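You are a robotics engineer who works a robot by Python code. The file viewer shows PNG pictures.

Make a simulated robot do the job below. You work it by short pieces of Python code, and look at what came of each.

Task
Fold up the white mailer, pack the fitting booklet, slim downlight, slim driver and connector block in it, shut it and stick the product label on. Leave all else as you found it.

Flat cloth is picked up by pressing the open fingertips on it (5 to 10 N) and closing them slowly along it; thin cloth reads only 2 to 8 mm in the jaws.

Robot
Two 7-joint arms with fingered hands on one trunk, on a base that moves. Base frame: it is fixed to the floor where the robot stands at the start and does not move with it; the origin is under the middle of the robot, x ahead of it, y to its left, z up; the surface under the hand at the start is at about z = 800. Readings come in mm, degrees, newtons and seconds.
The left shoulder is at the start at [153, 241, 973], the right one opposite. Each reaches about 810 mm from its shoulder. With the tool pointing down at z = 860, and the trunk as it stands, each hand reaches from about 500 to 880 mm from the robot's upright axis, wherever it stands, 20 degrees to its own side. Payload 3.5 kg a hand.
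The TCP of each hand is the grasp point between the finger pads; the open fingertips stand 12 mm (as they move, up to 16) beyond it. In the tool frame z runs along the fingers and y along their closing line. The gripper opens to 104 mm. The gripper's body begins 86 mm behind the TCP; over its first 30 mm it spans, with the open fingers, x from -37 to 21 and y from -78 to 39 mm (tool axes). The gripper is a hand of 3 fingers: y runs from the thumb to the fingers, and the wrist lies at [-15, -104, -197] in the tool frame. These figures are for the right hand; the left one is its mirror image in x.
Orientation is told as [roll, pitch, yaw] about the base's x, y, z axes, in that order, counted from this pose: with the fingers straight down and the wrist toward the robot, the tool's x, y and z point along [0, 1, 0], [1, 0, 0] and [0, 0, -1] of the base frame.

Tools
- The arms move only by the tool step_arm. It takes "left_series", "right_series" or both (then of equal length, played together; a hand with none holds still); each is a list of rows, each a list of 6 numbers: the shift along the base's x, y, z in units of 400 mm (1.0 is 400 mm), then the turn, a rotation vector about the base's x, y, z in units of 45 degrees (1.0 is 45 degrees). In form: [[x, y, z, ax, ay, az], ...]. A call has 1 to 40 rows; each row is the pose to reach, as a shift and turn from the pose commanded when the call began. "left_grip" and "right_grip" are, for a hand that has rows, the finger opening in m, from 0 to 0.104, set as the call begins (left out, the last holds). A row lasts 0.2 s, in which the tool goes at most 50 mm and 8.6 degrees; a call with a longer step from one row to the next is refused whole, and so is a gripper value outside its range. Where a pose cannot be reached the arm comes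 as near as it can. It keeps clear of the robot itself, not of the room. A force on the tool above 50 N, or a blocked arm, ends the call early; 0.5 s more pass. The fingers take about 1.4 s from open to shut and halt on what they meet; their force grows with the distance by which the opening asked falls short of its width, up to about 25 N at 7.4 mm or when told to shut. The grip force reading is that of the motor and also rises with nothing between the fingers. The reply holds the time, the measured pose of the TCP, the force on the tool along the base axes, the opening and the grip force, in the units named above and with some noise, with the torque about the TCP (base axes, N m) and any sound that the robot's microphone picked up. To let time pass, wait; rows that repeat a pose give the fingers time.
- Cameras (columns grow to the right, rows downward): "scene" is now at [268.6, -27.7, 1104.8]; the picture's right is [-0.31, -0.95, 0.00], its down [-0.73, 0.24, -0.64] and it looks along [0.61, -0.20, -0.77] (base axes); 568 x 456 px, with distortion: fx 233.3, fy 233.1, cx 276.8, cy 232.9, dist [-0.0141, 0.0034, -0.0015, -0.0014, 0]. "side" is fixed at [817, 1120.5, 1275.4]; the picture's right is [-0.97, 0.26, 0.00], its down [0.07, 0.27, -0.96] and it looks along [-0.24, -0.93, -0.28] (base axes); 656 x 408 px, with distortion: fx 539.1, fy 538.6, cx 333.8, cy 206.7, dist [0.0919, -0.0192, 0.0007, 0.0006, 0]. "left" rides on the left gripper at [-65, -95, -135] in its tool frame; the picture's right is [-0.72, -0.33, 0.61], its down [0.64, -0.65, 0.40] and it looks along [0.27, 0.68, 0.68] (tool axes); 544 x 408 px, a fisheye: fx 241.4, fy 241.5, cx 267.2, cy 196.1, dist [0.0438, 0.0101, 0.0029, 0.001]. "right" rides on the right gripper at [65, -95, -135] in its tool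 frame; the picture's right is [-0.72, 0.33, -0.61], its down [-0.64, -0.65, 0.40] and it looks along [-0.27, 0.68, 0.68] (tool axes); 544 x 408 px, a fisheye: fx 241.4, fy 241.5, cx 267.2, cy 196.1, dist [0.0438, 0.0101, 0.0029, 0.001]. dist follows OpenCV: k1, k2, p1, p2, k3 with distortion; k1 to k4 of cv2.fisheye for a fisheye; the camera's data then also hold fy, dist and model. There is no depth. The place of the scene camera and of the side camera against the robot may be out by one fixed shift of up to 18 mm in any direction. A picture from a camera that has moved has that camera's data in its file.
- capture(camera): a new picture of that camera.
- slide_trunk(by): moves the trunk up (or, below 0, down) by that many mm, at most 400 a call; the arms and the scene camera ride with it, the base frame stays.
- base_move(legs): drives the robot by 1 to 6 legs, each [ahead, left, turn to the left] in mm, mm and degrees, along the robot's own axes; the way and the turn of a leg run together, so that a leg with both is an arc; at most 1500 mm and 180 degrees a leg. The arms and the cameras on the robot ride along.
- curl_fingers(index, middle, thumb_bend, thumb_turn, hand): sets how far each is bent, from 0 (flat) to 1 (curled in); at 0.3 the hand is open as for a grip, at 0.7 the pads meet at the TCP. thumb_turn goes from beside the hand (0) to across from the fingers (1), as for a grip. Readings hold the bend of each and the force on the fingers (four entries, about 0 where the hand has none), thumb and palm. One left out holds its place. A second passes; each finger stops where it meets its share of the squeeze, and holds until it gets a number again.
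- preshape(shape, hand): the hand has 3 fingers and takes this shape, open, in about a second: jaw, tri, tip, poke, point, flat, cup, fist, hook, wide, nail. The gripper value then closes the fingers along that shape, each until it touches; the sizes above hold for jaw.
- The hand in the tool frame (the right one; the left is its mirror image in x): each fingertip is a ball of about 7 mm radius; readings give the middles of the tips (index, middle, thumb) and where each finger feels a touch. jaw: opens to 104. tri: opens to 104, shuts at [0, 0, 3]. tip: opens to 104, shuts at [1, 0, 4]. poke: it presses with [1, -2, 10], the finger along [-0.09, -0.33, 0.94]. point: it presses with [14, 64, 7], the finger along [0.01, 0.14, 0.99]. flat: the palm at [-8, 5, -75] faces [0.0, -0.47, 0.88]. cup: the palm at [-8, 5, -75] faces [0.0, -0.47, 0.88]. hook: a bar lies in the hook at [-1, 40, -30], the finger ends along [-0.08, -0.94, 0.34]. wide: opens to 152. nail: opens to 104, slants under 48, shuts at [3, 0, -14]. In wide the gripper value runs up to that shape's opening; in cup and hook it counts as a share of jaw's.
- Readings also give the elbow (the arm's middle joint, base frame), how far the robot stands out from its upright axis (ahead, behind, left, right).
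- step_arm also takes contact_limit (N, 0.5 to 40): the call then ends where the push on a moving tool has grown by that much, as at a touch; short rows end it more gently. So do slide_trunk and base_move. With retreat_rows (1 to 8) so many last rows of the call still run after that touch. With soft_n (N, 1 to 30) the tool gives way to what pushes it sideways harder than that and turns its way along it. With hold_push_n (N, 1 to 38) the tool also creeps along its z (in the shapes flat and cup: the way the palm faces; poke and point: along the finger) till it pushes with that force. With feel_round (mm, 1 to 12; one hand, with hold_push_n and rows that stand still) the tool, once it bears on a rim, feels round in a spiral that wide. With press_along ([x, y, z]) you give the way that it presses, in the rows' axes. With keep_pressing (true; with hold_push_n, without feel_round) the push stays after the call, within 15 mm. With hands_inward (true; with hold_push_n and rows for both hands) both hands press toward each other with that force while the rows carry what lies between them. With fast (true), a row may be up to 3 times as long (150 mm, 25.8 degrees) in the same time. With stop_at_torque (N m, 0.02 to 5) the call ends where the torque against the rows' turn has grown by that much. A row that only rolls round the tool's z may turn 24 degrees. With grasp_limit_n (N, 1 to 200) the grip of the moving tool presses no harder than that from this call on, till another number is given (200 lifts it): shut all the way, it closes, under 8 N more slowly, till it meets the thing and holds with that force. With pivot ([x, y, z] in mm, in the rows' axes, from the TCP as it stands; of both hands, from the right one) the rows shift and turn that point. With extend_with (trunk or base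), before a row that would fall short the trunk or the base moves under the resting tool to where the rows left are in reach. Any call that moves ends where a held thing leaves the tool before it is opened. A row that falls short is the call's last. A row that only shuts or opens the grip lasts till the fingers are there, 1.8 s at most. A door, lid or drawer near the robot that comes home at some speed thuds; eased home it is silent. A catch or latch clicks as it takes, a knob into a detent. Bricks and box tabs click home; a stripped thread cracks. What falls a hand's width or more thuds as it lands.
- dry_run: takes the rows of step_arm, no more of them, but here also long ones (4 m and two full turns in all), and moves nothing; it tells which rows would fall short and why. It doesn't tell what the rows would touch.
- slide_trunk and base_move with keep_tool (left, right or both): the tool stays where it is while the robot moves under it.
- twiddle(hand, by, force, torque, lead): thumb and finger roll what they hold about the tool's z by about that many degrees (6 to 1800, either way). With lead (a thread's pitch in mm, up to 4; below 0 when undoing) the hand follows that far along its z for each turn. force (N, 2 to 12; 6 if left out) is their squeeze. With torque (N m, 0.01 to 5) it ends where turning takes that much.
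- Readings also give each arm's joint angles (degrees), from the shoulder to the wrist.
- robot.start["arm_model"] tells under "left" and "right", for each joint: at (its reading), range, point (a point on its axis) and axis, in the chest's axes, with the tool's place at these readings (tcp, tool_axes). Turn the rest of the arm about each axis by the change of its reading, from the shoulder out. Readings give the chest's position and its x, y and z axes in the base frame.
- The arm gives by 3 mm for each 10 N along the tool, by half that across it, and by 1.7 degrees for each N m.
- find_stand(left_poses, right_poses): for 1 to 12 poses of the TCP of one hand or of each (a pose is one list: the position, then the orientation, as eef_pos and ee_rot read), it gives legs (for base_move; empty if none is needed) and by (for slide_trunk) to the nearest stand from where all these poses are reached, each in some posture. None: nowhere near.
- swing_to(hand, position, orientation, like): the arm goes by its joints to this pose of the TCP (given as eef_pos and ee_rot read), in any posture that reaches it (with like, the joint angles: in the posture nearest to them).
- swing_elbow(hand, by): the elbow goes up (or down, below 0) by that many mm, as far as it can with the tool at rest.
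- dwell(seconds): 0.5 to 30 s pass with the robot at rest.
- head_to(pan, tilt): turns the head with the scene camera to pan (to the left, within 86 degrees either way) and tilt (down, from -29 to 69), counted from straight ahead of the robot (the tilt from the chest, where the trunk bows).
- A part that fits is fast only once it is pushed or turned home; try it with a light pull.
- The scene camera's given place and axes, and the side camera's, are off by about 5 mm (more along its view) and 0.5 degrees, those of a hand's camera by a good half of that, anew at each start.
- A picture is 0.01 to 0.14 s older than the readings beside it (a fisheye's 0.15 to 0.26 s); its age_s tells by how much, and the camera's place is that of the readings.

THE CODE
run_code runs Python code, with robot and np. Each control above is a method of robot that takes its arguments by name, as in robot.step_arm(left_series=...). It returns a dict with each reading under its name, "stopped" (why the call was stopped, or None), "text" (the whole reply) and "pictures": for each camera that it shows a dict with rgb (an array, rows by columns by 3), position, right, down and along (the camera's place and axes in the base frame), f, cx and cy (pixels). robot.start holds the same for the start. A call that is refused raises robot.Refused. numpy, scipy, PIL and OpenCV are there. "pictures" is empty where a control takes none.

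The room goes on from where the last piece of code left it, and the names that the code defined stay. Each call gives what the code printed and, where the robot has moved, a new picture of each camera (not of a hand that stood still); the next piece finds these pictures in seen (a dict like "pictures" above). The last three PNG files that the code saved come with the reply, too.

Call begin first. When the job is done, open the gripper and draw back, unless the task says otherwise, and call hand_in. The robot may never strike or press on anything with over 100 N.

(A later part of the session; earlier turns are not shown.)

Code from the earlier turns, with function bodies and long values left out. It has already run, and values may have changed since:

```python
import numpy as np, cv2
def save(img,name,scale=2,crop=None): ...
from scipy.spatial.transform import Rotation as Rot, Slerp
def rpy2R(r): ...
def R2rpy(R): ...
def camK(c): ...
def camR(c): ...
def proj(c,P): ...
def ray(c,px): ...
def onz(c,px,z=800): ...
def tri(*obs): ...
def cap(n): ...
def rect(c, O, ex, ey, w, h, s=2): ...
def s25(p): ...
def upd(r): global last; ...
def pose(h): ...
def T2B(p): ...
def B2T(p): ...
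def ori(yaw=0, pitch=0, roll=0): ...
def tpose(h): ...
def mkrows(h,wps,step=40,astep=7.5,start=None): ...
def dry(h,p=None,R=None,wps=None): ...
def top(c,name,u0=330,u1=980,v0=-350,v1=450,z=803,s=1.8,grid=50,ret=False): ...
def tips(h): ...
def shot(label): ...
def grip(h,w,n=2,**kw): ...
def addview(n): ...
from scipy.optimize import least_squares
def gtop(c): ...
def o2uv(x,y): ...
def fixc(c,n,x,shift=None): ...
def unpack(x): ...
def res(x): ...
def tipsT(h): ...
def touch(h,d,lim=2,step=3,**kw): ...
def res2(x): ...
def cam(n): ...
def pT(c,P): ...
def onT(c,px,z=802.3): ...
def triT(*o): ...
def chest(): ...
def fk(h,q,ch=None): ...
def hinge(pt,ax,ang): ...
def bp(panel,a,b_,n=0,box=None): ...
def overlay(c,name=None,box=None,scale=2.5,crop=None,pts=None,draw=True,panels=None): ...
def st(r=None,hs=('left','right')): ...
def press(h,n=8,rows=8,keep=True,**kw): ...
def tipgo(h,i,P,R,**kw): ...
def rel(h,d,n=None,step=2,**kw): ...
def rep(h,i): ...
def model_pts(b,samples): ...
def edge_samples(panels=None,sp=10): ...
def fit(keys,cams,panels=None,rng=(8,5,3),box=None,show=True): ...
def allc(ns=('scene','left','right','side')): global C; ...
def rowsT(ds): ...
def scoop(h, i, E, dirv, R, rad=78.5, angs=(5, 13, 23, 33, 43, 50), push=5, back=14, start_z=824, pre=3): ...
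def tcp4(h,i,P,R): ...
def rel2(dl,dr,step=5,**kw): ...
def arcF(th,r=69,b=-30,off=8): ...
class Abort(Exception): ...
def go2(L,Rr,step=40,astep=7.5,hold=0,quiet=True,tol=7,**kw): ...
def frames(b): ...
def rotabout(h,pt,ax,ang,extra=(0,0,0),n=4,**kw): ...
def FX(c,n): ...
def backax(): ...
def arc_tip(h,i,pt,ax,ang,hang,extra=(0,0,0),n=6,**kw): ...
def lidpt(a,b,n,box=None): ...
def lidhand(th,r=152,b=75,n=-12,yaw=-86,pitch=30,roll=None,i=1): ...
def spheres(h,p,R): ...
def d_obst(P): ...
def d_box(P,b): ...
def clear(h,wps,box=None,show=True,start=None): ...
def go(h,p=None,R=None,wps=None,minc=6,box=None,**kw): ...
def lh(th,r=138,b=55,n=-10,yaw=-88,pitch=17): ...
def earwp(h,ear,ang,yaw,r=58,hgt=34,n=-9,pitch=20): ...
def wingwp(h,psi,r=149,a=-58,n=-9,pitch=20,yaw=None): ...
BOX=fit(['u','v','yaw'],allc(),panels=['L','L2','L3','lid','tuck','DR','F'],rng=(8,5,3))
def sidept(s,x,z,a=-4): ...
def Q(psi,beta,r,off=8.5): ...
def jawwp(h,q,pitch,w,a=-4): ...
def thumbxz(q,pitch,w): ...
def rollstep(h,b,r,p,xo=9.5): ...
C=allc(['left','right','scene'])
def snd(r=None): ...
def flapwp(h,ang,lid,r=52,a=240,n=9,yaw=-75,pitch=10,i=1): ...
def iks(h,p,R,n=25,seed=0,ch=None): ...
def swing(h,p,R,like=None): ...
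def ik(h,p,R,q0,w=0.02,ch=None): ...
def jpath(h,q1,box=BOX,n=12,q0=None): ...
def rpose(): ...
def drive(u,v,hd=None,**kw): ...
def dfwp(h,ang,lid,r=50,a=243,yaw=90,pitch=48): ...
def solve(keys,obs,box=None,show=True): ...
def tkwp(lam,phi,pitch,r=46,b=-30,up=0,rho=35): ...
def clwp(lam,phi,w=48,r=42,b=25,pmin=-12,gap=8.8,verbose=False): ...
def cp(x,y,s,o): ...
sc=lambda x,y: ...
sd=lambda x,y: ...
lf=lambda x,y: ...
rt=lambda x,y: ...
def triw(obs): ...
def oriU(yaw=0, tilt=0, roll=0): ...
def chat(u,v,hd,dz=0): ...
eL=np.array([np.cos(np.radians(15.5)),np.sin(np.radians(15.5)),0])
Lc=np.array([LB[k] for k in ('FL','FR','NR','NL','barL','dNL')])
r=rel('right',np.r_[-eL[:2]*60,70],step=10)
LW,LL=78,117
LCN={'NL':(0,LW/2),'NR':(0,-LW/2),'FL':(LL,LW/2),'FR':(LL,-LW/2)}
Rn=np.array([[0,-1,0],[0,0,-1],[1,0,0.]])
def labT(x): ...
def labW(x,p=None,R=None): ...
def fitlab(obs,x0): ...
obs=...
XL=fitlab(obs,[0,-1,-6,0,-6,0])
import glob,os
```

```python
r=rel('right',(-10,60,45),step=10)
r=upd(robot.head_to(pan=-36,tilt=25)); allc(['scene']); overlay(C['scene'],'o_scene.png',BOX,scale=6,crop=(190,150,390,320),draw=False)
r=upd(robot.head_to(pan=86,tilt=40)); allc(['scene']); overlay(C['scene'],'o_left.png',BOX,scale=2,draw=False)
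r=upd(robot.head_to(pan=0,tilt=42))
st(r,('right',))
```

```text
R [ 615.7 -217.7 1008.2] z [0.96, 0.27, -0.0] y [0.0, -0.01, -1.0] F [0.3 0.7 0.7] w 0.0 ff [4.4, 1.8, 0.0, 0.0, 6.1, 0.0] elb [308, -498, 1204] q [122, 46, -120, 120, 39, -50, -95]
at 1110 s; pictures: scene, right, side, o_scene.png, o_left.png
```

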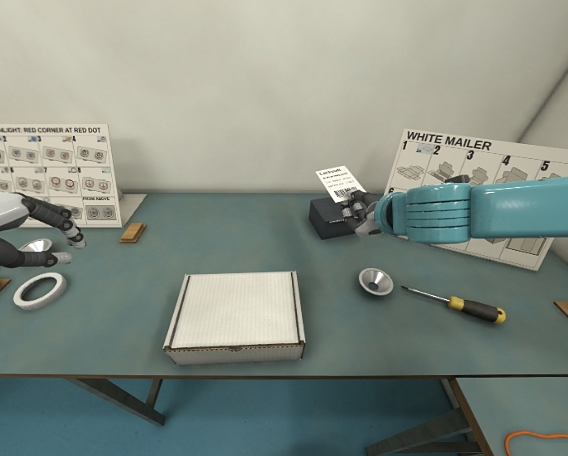

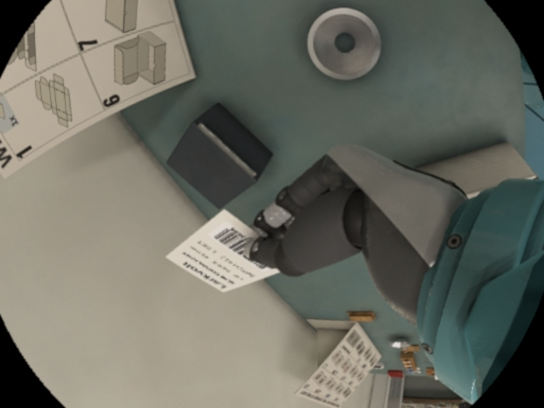

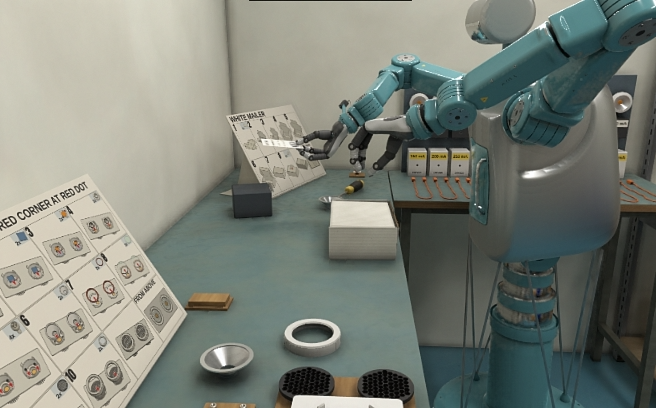

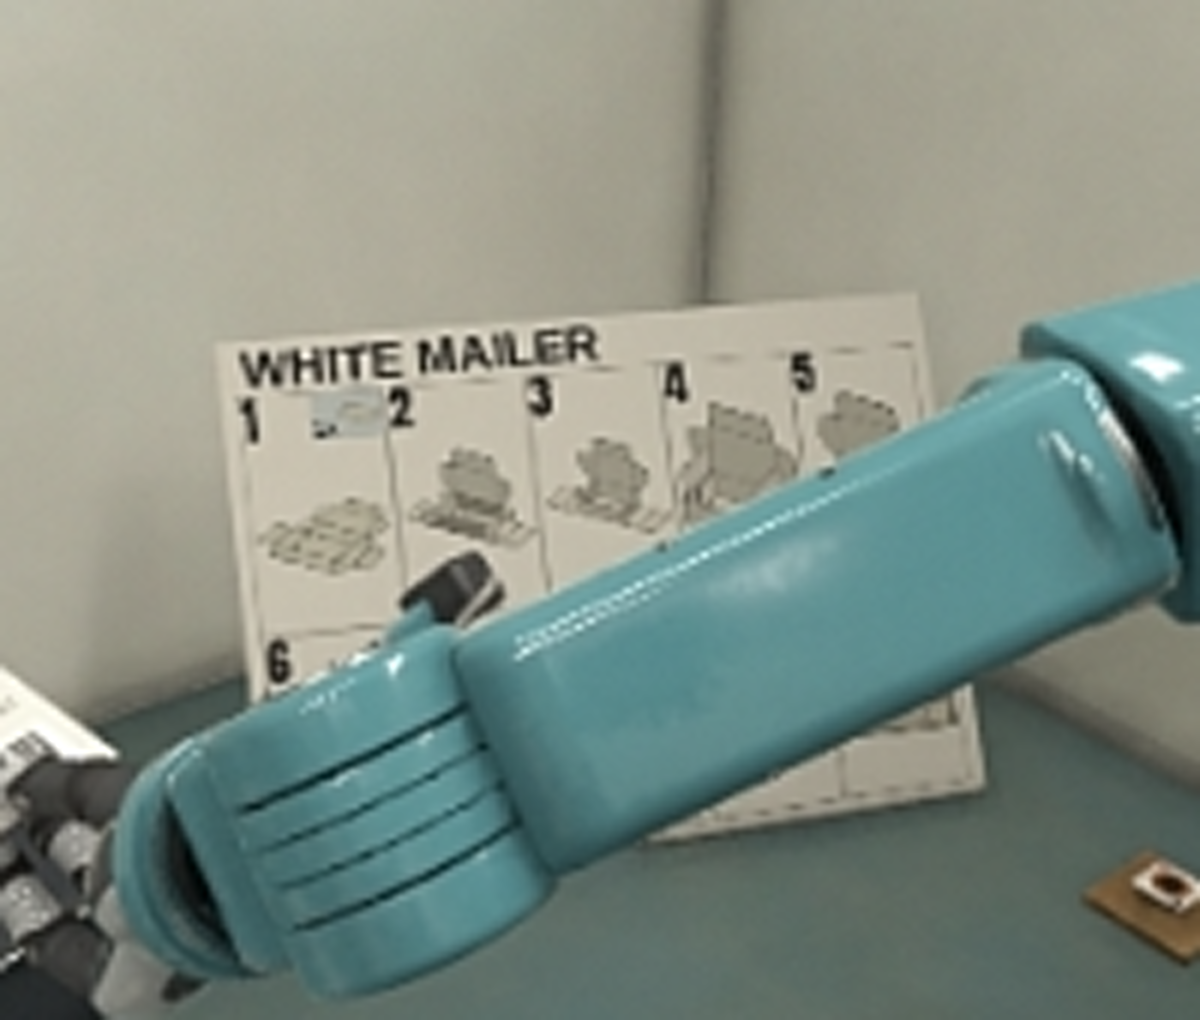

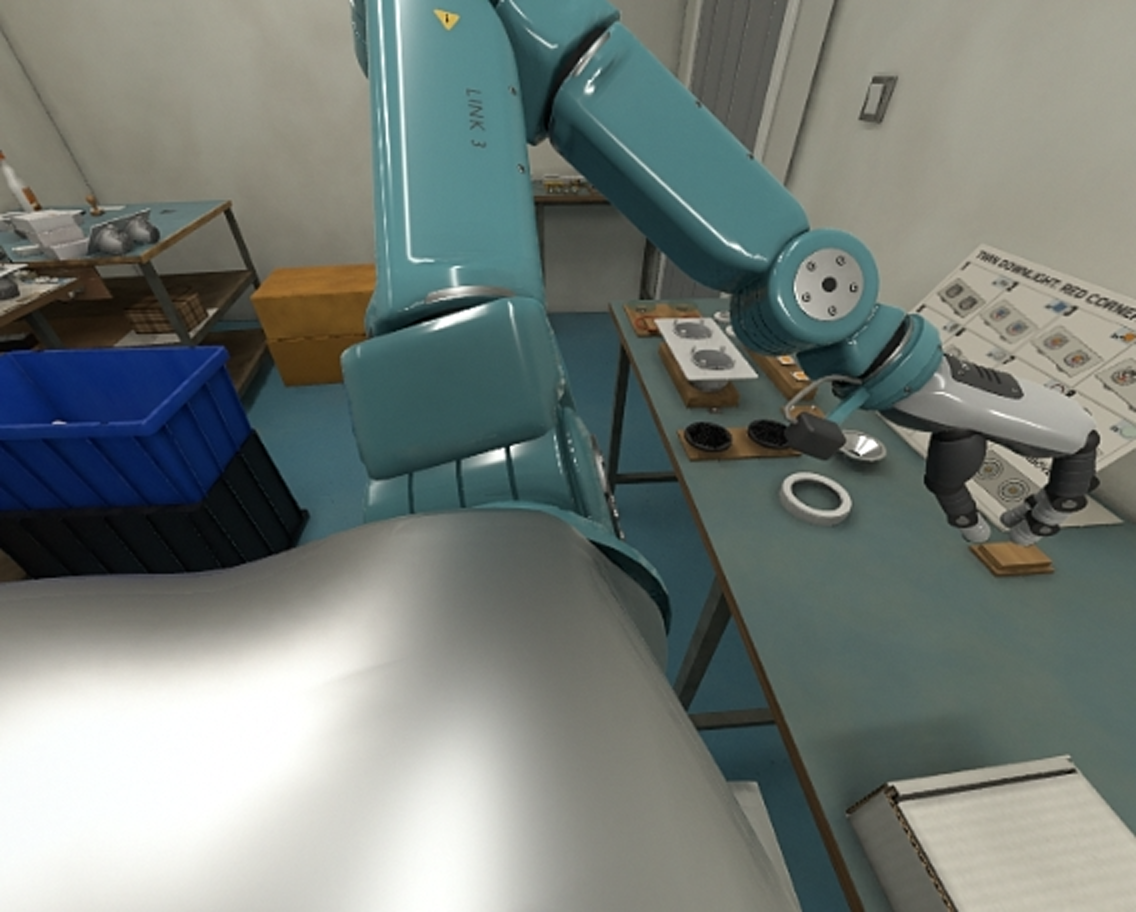

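```python
for px in ((307,515),(295,545),(100,580),(285,385)):
    print(px,np.round(onT(C['scene'],cp(*px,2,(0,0)),0)))
for z in (500,600,700):
    print(z,[np.round(onT(C['scene'],cp(*px,2,(0,0)),z)).astype(int).tolist() for px in ((225,348),(150,430),(0,432))])
def toolfor(Pfar,yaw,tilt,x=None):
    # tool pose that puts the label's far-edge middle at Pfar, long axis along yaw, sloping down by tilt
    t,Q=labT(XL if x is None else x)
    Rl=(Rot.from_euler('z',yaw,degrees=True)*Rot.from_euler('y',tilt,degrees=True)).as_matrix()
    R=Rl@Q.T; return np.array(Pfar)-R@(t+Q@np.array([LL,0,0])),R
print(bp('lid',156.5,0),bp('lid',306,0),bp('lid',231.25-58.5,-21))
Pf=bp('lid',231.25-58.5,-21,-1.2)
for tl in (10,14):
  p,R=toolfor(Pf,1.8,tl); print(tl,p,np.round(R[:,2],2))
  for s in [(-150,250,-15),(-130,250,-20),(-120,200,-15),(-170,200,-15)]:
    q,e,m,el=ik('right',p,R,np.array([95,40,-95,115,45,-70,-110.]),ch=chat(*s)); print('  ',s,np.round(q).astype(int).tolist(),round(e,1),round(m),np.round(el))
for s in [(-150,250,-15),(-130,250,-20),(-170,200,-15)]:
    print(s,iks('left',np.array([480,-5,890.]),ori(-70,25),n=10,ch=chat(*s))[:3])
```

```text
(307, 515) [[-757. 1321.    0.]]
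(295, 545) [[-751. 1173.    0.]]
(100, 580) [[-1345.  1059.     0.]]
(285, 385) [[-1194.  2308.     0.]]
500 [[[-1017, 1715, 500]], [[-990, 1194, 500]], [[-1414, 1211, 500]]]
600 [[[-876, 1502, 600]], [[-853, 1048, 600]], [[-1223, 1062, 600]]]
700 [[[-735, 1290, 700]], [[-716, 901, 700]], [[-1032, 913, 700]]]
[512.8  17.  880.8] [363.4  12.3 878.2] [497.3  -4.5 880.5]
10 [387.9  -6.8 900.8] [ 1.   0.1 -0.3]
   (-150, 250, -15) [92, 40, -94, 114, 48, -63, -111] 0.0 30 [  64. -234. 1091.]
   (-130, 250, -20) [92, 35, -94, 114, 48, -63, -111] 0.0 30 [  63. -234. 1088.]
   (-120, 200, -15) [91, 35, -94, 121, 43, -71, -101] 0.0 23 [ 114. -265. 1083.]
   (-170, 200, -15) [92, 30, -93, 109, 47, -66, -107] 0.0 35 [  81. -247. 1086.]
14 [389.5  -6.8 908.3] [ 0.9  0.1 -0.3]
   (-150, 250, -15) [94, 39, -92, 112, 56, -65, -114] 0.0 32 [  71. -230. 1100.]
   (-130, 250, -20) [94, 33, -92, 111, 56, -66, -115] 0.0 33 [  70. -230. 1098.]
   (-120, 200, -15) [93, 34, -93, 119, 51, -72, -104] 0.0 25 [ 120. -261. 1095.]
   (-170, 200, -15) [94, 29, -92, 106, 54, -68, -111] 0.0 38 [  87. -242. 1096.]
(-150, 250, -15) [(26, [104, 6, -121, 58, -13, 7, 119], [293, 385, 1131]), (19, [107, 4, -128, 59, 25, 7, 88], [291, 377, 1144]), (16, [63, -7, -27, 59, 48, -52, -33], [228, 348, 967])]
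(-130, 250, -20) [(44, [86, 21, -86, 75, 67, -23, 10], [330, 426, 1057]), (26, [57, 3, -31, 75, 46, -54, -21], [258, 368, 940]), (12, [52, -11, -10, 75, 33, -65, -36], [217, 315, 926])]
(-170, 200, -15) [(29, [97, 16, -106, 63, -52, 14, 143], [281, 389, 1103]), (23, [61, 0, -26, 63, 54, -55, -36], [217, 332, 960]), (15, [80, 16, -73, 63, -92, 30, 157], [266, 392, 1035])]
at 1110 s; pictures: none, as the robot has not moved
```

```python
r=drive(-130,250,-20)
r=upd(robot.head_to(pan=-5,tilt=42))
allc(['scene','side','left','right'])
Pf=bp('lid',231.25-58.5,-21,-1.2)
p,R=toolfor(Pf+[0,0,35],1.8,15); print(p)
print(dry('right',wps=[(p+[0,0,30],R),(p,R),(p-[0,0,38],R),(p-[50,0,38],R)])['text'][:300])
print(dry('left',wps=[((430,250,1040),ori(-70,25)),((485,40,960),ori(-75,25)),((485,0,895),ori(-75,25))])['text'][:300])
overlay(C['scene'],'o_scene.png',BOX,scale=2,panels=['lid','F'])
```

```text
robot [-129.   250.7  -19.9]
L [ 382.7  377.8 1041.4] z [0.3, -0.29, -0.91] y [0.65, -0.64, 0.42] F [-0.2 -0.5  1. ] w 8.1 ff [0.0, 0.1, 0.0, 0.0, 0.0, 0.0] elb [97, 677, 1321] q [26, 131, -26, 143, 155, 8, -40]
R [ 399.1 -112.5 1006.9] z [1.0, -0.08, -0.0] y [-0.0, -0.01, -1.0] F [-0.3  0.1 -0.3] w 0.0 ff [4.4, 1.6, 0.1, 0.1, 6.1, 0.0] elb [11, -265, 1202] q [122, 46, -120, 120, 39, -50, -96]
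[390.   -6.8 945.2]
every row is in reach
right fingertips at the last pose, as now bent (base frame): [[322.0, -119.0, 903.0], [326.0, -102.0, 902.0], [326.0, -115.0, 913.0]]
left hand would fall short: row 10, 11, 12 (row 10: joint 1, 2 at its end (1 is at the shoulder); short by 35.0 mm and 1.0 degrees; another posture of the arm reaches the last pose; with extend_with the robot looks for a place from which the rows are in reach)
left fingertips at the last pose, as no
at 1115 s; pictures: scene, right, left, side, o_scene.png
```

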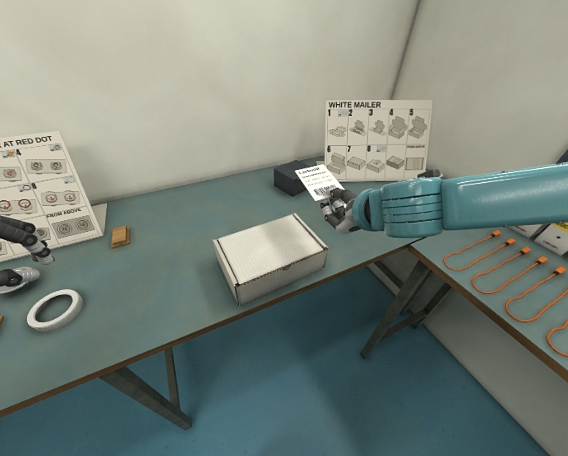

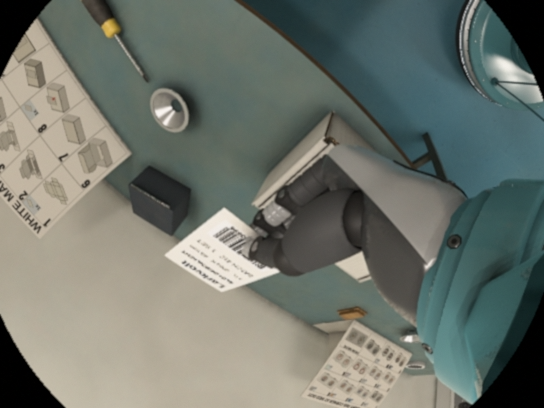

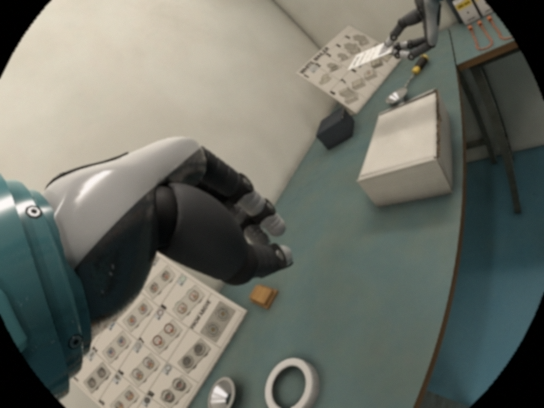

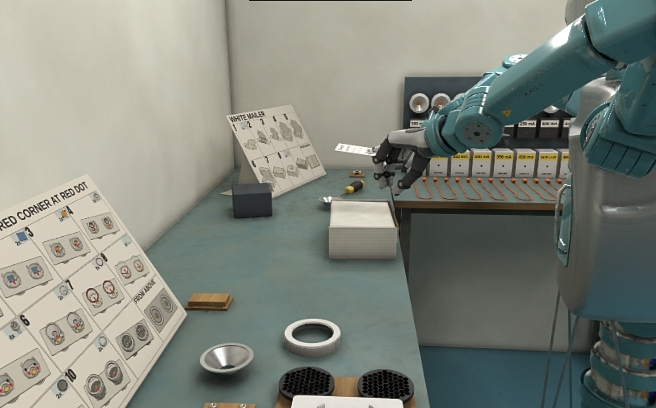

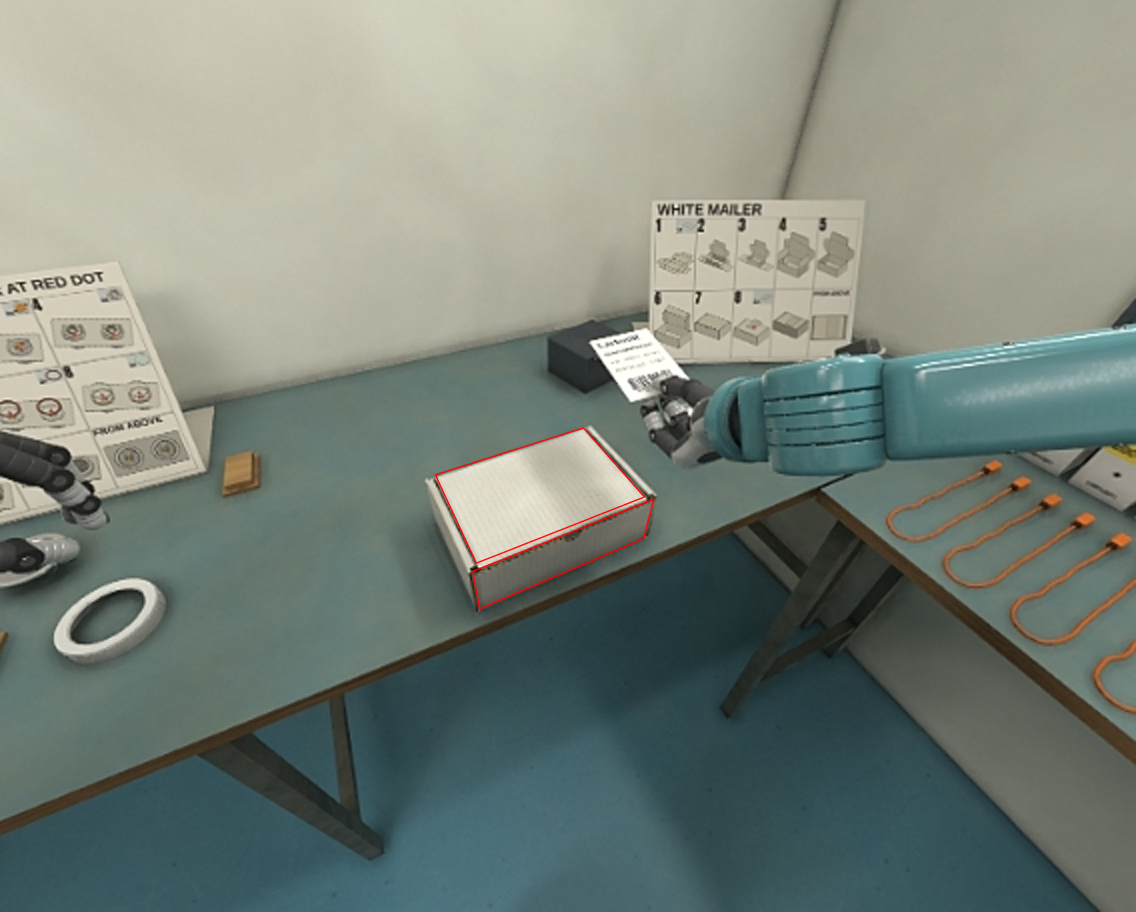

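```python
PL=np.array([470,200,1020.]); RL=ori(-70,27)
for q0_ in ([86,40,-86,100,75,-23,10],[70,50,-50,100,100,-30,-30]):
    q,e,m,el=ik('left',PL,RL,np.array(q0_,float)); print(np.round(q),e,m,np.round(el))
    for x in jpath('left',q,n=8): print('  ',x)
```

```text
[ 93.  60. -77. 107.  93. -33.  -5.] 0.03893826076583759 36.79207330947102 [ 287.  620. 1115.]
   ([382, 377, 1042], 242, ('palm2', 'ring'), 299)
   ([398, 383, 1053], 250, ('wrist', 'grille'), 296)
   ([412, 381, 1055], 249, ('wrist', 'grille'), 279)
   ([425, 370, 1050], 246, ('wrist', 'grille'), 263)
   ([436, 349, 1042], 242, ('wrist', 'grille'), 253)
   ([446, 318, 1033], 233, ('ring', 'ring'), 247)
   ([455, 280, 1025], 206, ('ring', 'ring'), 246)
   ([462, 240, 1021], 176, ('palm2', 'box.L'), 240)
   ([470, 200, 1020], 154, ('palm2', 'box.L'), 220)
[ 76.  56. -55. 107.  86. -44.  -6.] 0.04007970238257361 36.85901100842146 [ 287.  608. 1068.]
   ([382, 377, 1042], 242, ('palm2', 'ring'), 299)
   ([393, 373, 1051], 251, ('wrist', 'grille'), 298)
   ([404, 367, 1053], 253, ('wrist', 'grille'), 285)
   ([415, 355, 1050], 250, ('wrist', 'grille'), 273)
   ([427, 337, 1042], 242, ('wrist', 'grille'), 265)
   ([439, 312, 1033], 233, ('ring', 'ring'), 255)
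   ([451, 279, 1025], 205, ('ring', 'ring'), 253)
   ([461, 242, 1020], 176, ('palm2', 'box.L'), 240)
   ([470, 200, 1020], 154, ('palm2', 'box.L2'), 220)
at 1115 s; pictures: none, as the robot has not moved
```

```python
r=swing('left',PL,RL,like=[85,58,-66,107,90,-38,-5])
r=upd(robot.preshape(shape='poke',hand='left')); print(tips('left'))
p,R=toolfor(Pf+[0,0,35],1.8,15)
r=go('right',wps=[(p+[0,0,30],R),(p,R)],box=BOX,step=15,astep=4,hold=2); st(r)
print(dry('left',wps=[((485,40,960),ori(-75,25)),((485,0,895),ori(-75,25))])['text'][:300])
allc(['scene','side','left','right'])
Lp=np.array(list(labW(XL).values()))
overlay(C['right'],'o_right.png',BOX,scale=3,crop=(80,100,420,400),pts=Lp,panels=['lid','F'])
overlay(C['left'],'o_left.png',BOX,scale=4,crop=(260,20,544,300),pts=Lp,panels=['lid','F','L'])
overlay(C['scene'],'o_scene.png',BOX,scale=8,crop=(205,185,355,315),pts=Lp,panels=['lid','F'])
```

```text
L [ 470.8  201.1 1020.2] z [0.15, -0.43, -0.89] y [0.3, -0.84, 0.46] F [ 0.5  0.7 -0.3] w 8.1 ff [0.0, 0.0, 0.0, 0.0, 0.0, 0.0] elb [288, 613, 1082] q [81, 57, -61, 107, 88, -40, -6]
[[ -1.9   4.7   3.8]
 [  9.4  -2.6 -41.4]
 [-11.    0.1 -38.1]]
L [ 471.   200.8 1020. ] z [0.16, -0.43, -0.89] y [0.3, -0.84, 0.46] F [-0.2  0.7  0. ] w 0.0 ff [0.0, 0.0, 0.1, 0.1, 0.1, 0.1] elb [288, 613, 1082] q [81, 57, -61, 107, 88, -40, -6]
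R [389.4  -8.9 946.6] z [0.93, 0.05, -0.36] y [-0.36, 0.08, -0.93] F [-0.2 -1.  -0.3] w 0.0 ff [4.1, 1.8, 0.1, 0.0, 5.8, 0.1] elb [74, -211, 1215] q [121, 30, -118, 112, 70, -49, -106]
every row is in reach
left fingertips at the last pose, as now bent (base frame): [[458.0, -151.0, 893.0], [470.0, -127.0, 935.0], [455.0, -129.0, 931.0]]
at 1122 s; pictures: scene, right, left, side, o_right.png, o_left.png, o_scene.png
```

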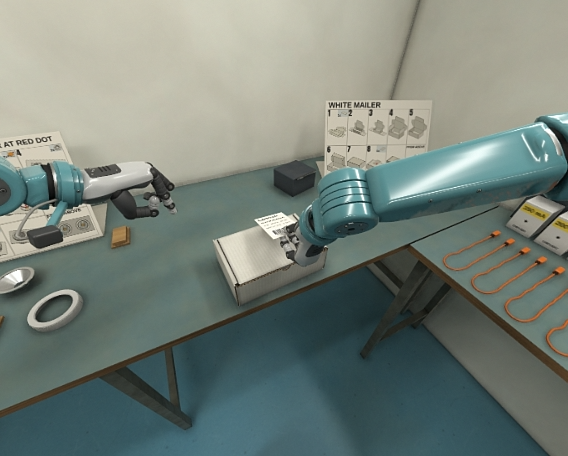

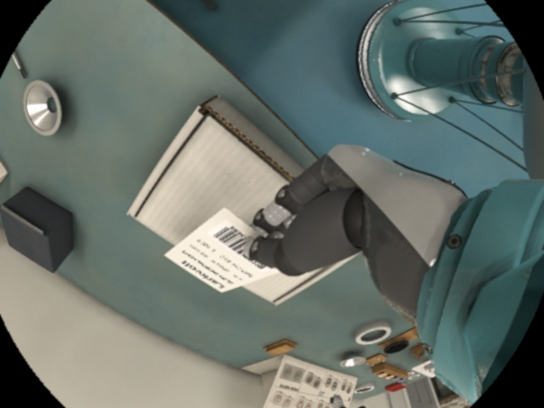

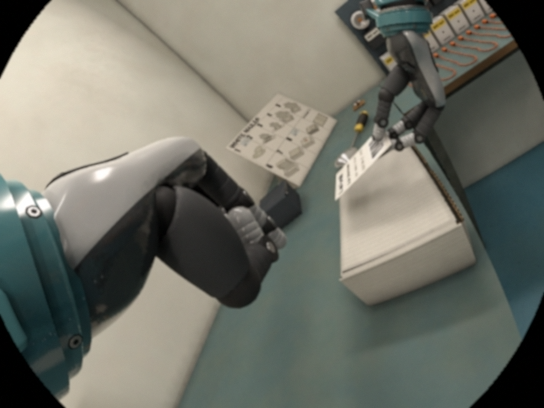

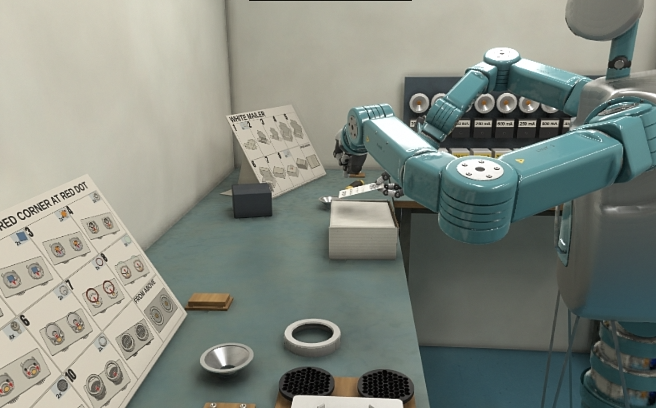

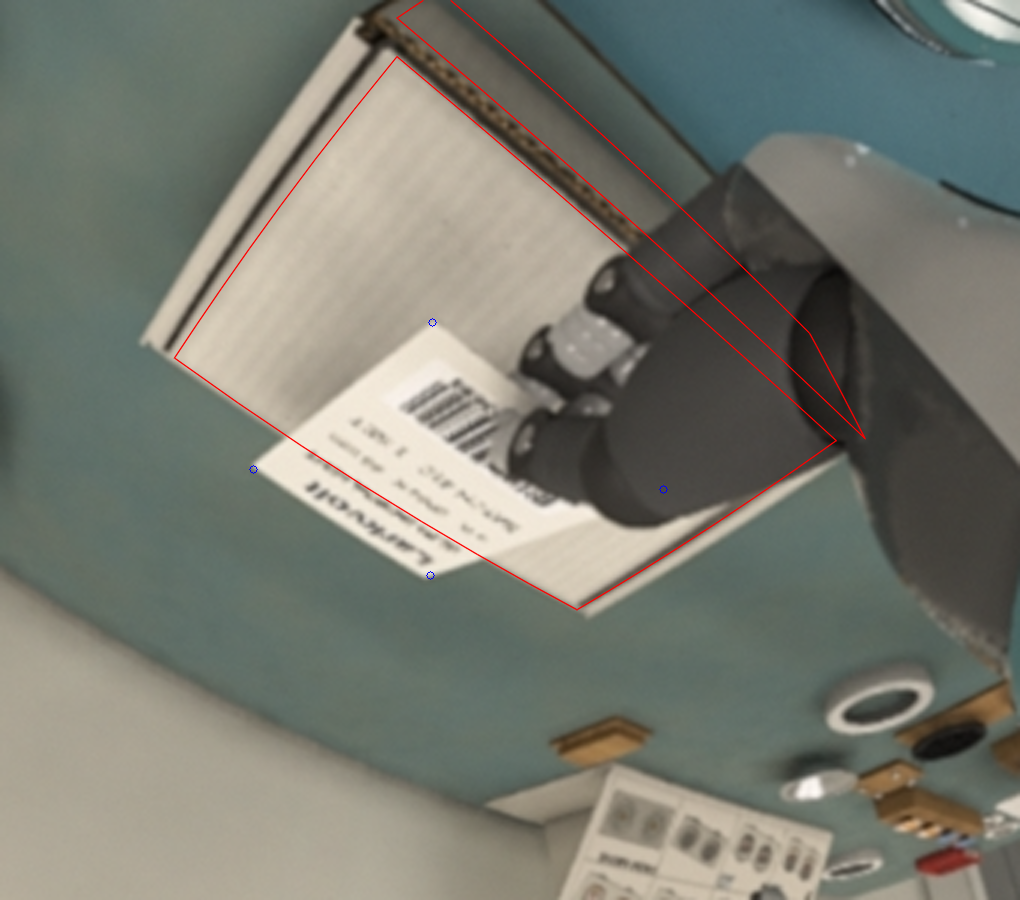

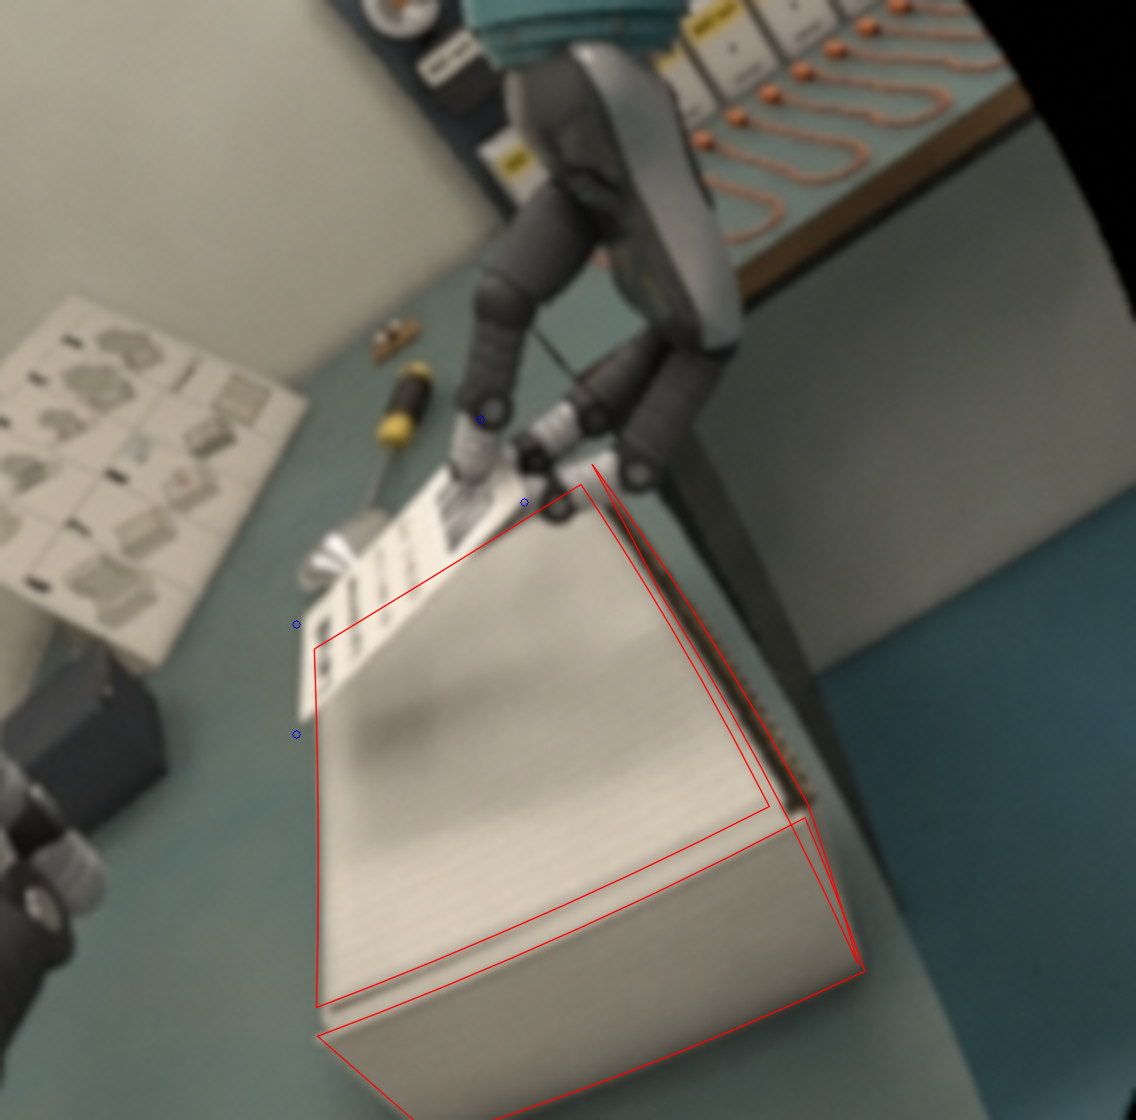

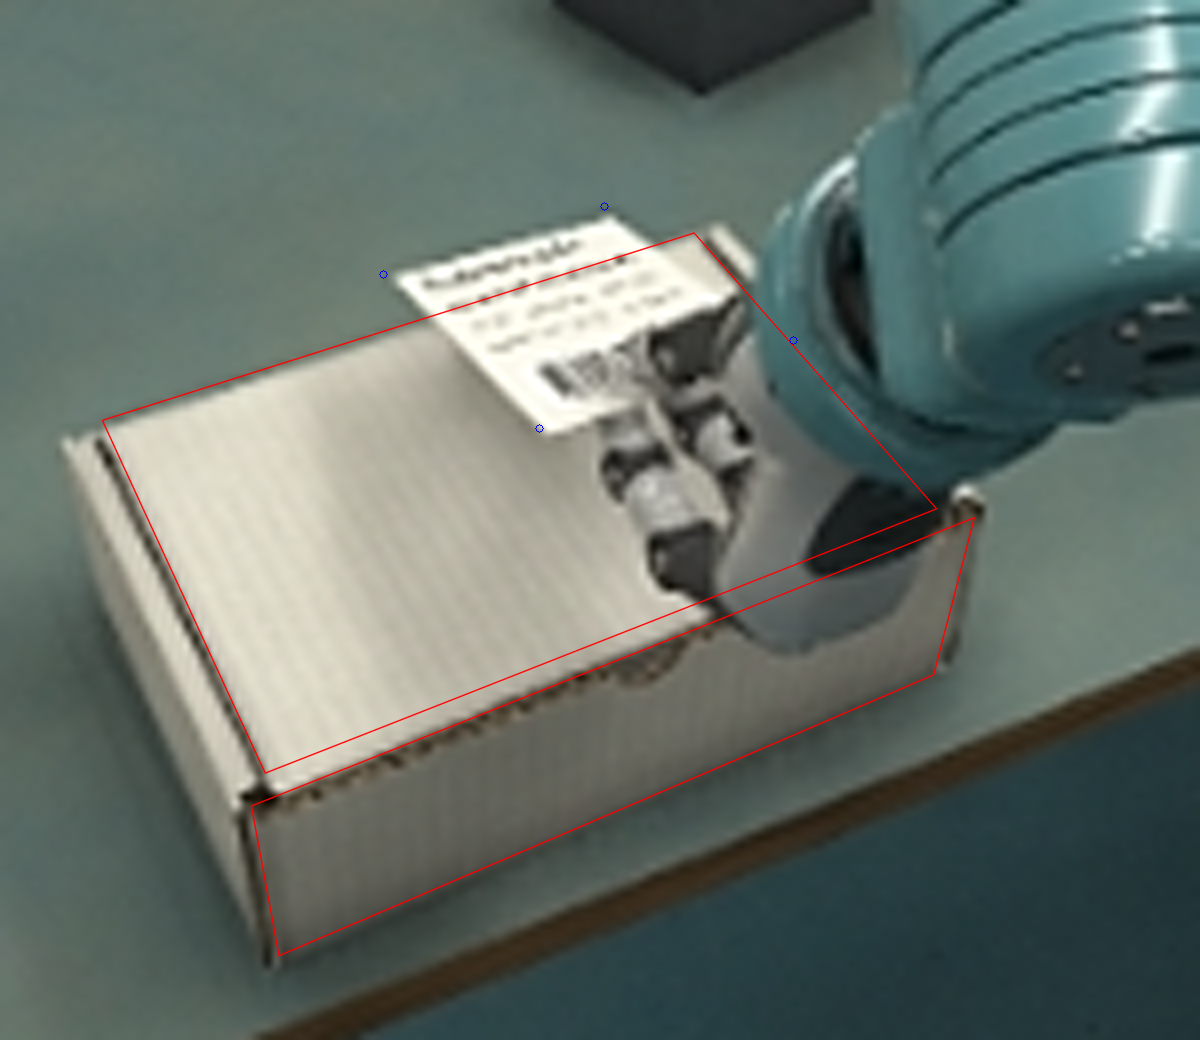

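```python
o=(80,100)
Q={k:np.array(onT(C['right'],cp(*px,3,o),z)).ravel() for k,px,z in (('BR',(171,352),881.5),('FR',(383,44),879.5),('BL',(578,604),881.5),('wBR',(139,341),881),('wFR',(357,17),881),('wBL',(588,617),881))}
for k,v in Q.items(): print(k,v)
o=(205,185)
Q2={k:np.array(onT(C['scene'],cp(*px,8,o),z)).ravel() for k,px,z in (('BR',(700,236),881.5),('FL',(275,790),879.5),('BL',(103,432),881.5),('wBR',(722,226),881),('wFR',(985,500),881),('wBL',(62,440),881),('wFL',(238,800),881))}
for k,v in Q2.items(): print('s',k,v)
print(labW(XL))
overlay(C['side'],'o_side.png',BOX,scale=10,crop=(315,165,415,265),pts=Lp,panels=['lid','L'])
```

```text
BR [514.1 -92.7 881.5]
FR [ 366.4 -100.4  879.5]
BL [505.  120.9 881.5]
wBR [ 520.8 -105.5  881. ]
wFR [ 365.  -111.1  881. ]
wBL [510.  132.9 881. ]
s BR [512.7 -91.1 881.5]
s FL [352.7 119.2 879.5]
s BL [503.  125.5 881.5]
s wBR [ 515.1 -101.3  881. ]
s wFR [ 361.4 -108.7  881. ]
s wBL [505.4 138.  881. ]
s wFL [352.6 129.  881. ]
{'NL': array([382.6,  28.8, 948.2]), 'NR': array([384.8, -49.2, 948.4]), 'FL': array([495.7,  31.9, 918.4]), 'FR': array([497.9, -46.1, 918.6])}
at 1122 s; pictures: o_side.png
```

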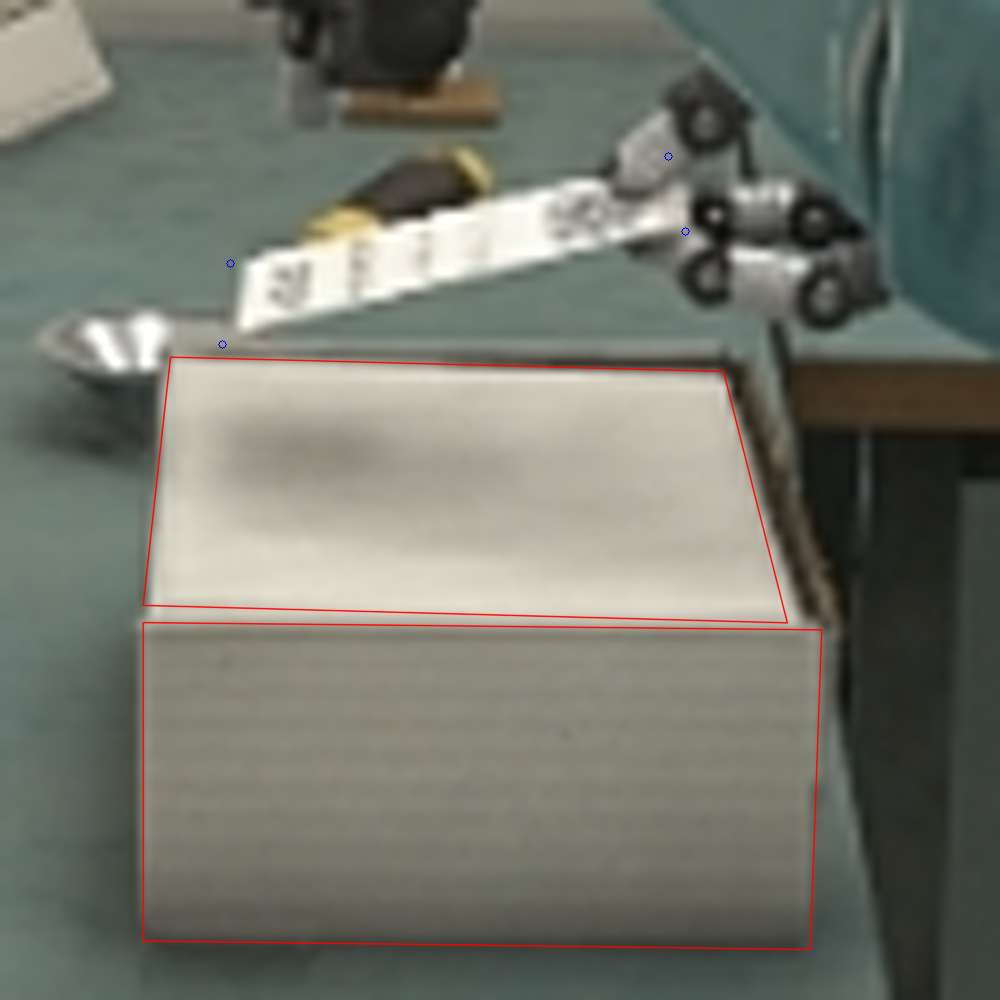

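```python
BOX.update(u=434,v=12,yaw=2.4)
Pf=np.array([495.6,-7.8,881.5])
p,R=toolfor(Pf+[0,0,10],2.5,17)
r=go('right',p,R,box=None,step=6,astep=2,hold=2)
r=go('left',wps=[((480,60,970),ori(-78,25))],box=BOX,step=25,hold=1)
def farmid(): w=labW(XL); return (w['FL']+w['FR'])/2
print(farmid(),labW(XL))
r=rel('right',Pf+[0,0,4]-farmid(),step=2,contact_limit=2); print(farmid()); st(r)
allc(['scene','side','left','right'])
Lp=np.array(list(labW(XL).values()))
overlay(C['left'],'o_left.png',BOX,scale=3.5,crop=(230,0,544,300),pts=Lp,draw=False)
overlay(C['side'],'o_side.png',BOX,scale=10,crop=(315,165,415,265),pts=Lp,draw=False)
overlay(C['right'],'o_right.png',BOX,scale=3,crop=(80,70,420,370),pts=Lp,draw=False)
```

```text
[495.9  -8.2 890.8] {'NL': array([382.6,  25.7, 925.6]), 'NR': array([386.1, -52.2, 925.6]), 'FL': array([494.2,  30.8, 890.9]), 'FR': array([497.7, -47.2, 890.8])}
[495.6  -8.2 885. ]
L [478.5  60.1 968.8] z [0.09, -0.41, -0.91] y [0.19, -0.89, 0.42] F [-1.   0.8 -0.1] w 0.0 ff [0.0, 0.0, 0.0, 0.0, 0.0, 0.0] elb [331, 483, 1061] q [83, 30, -67, 84, 86, -40, -14]
R [389.5 -11.9 917.6] z [0.91, 0.06, -0.4] y [-0.4, 0.07, -0.91] F [0.4 0.2 0.5] w 0.0 ff [4.1, 1.7, 0.0, 0.0, 5.8, 0.1] elb [85, -209, 1208] q [120, 28, -121, 110, 70, -46, -108]
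at 1126 s; pictures: scene, right, left, side, o_left.png, o_side.png, o_right.png
```

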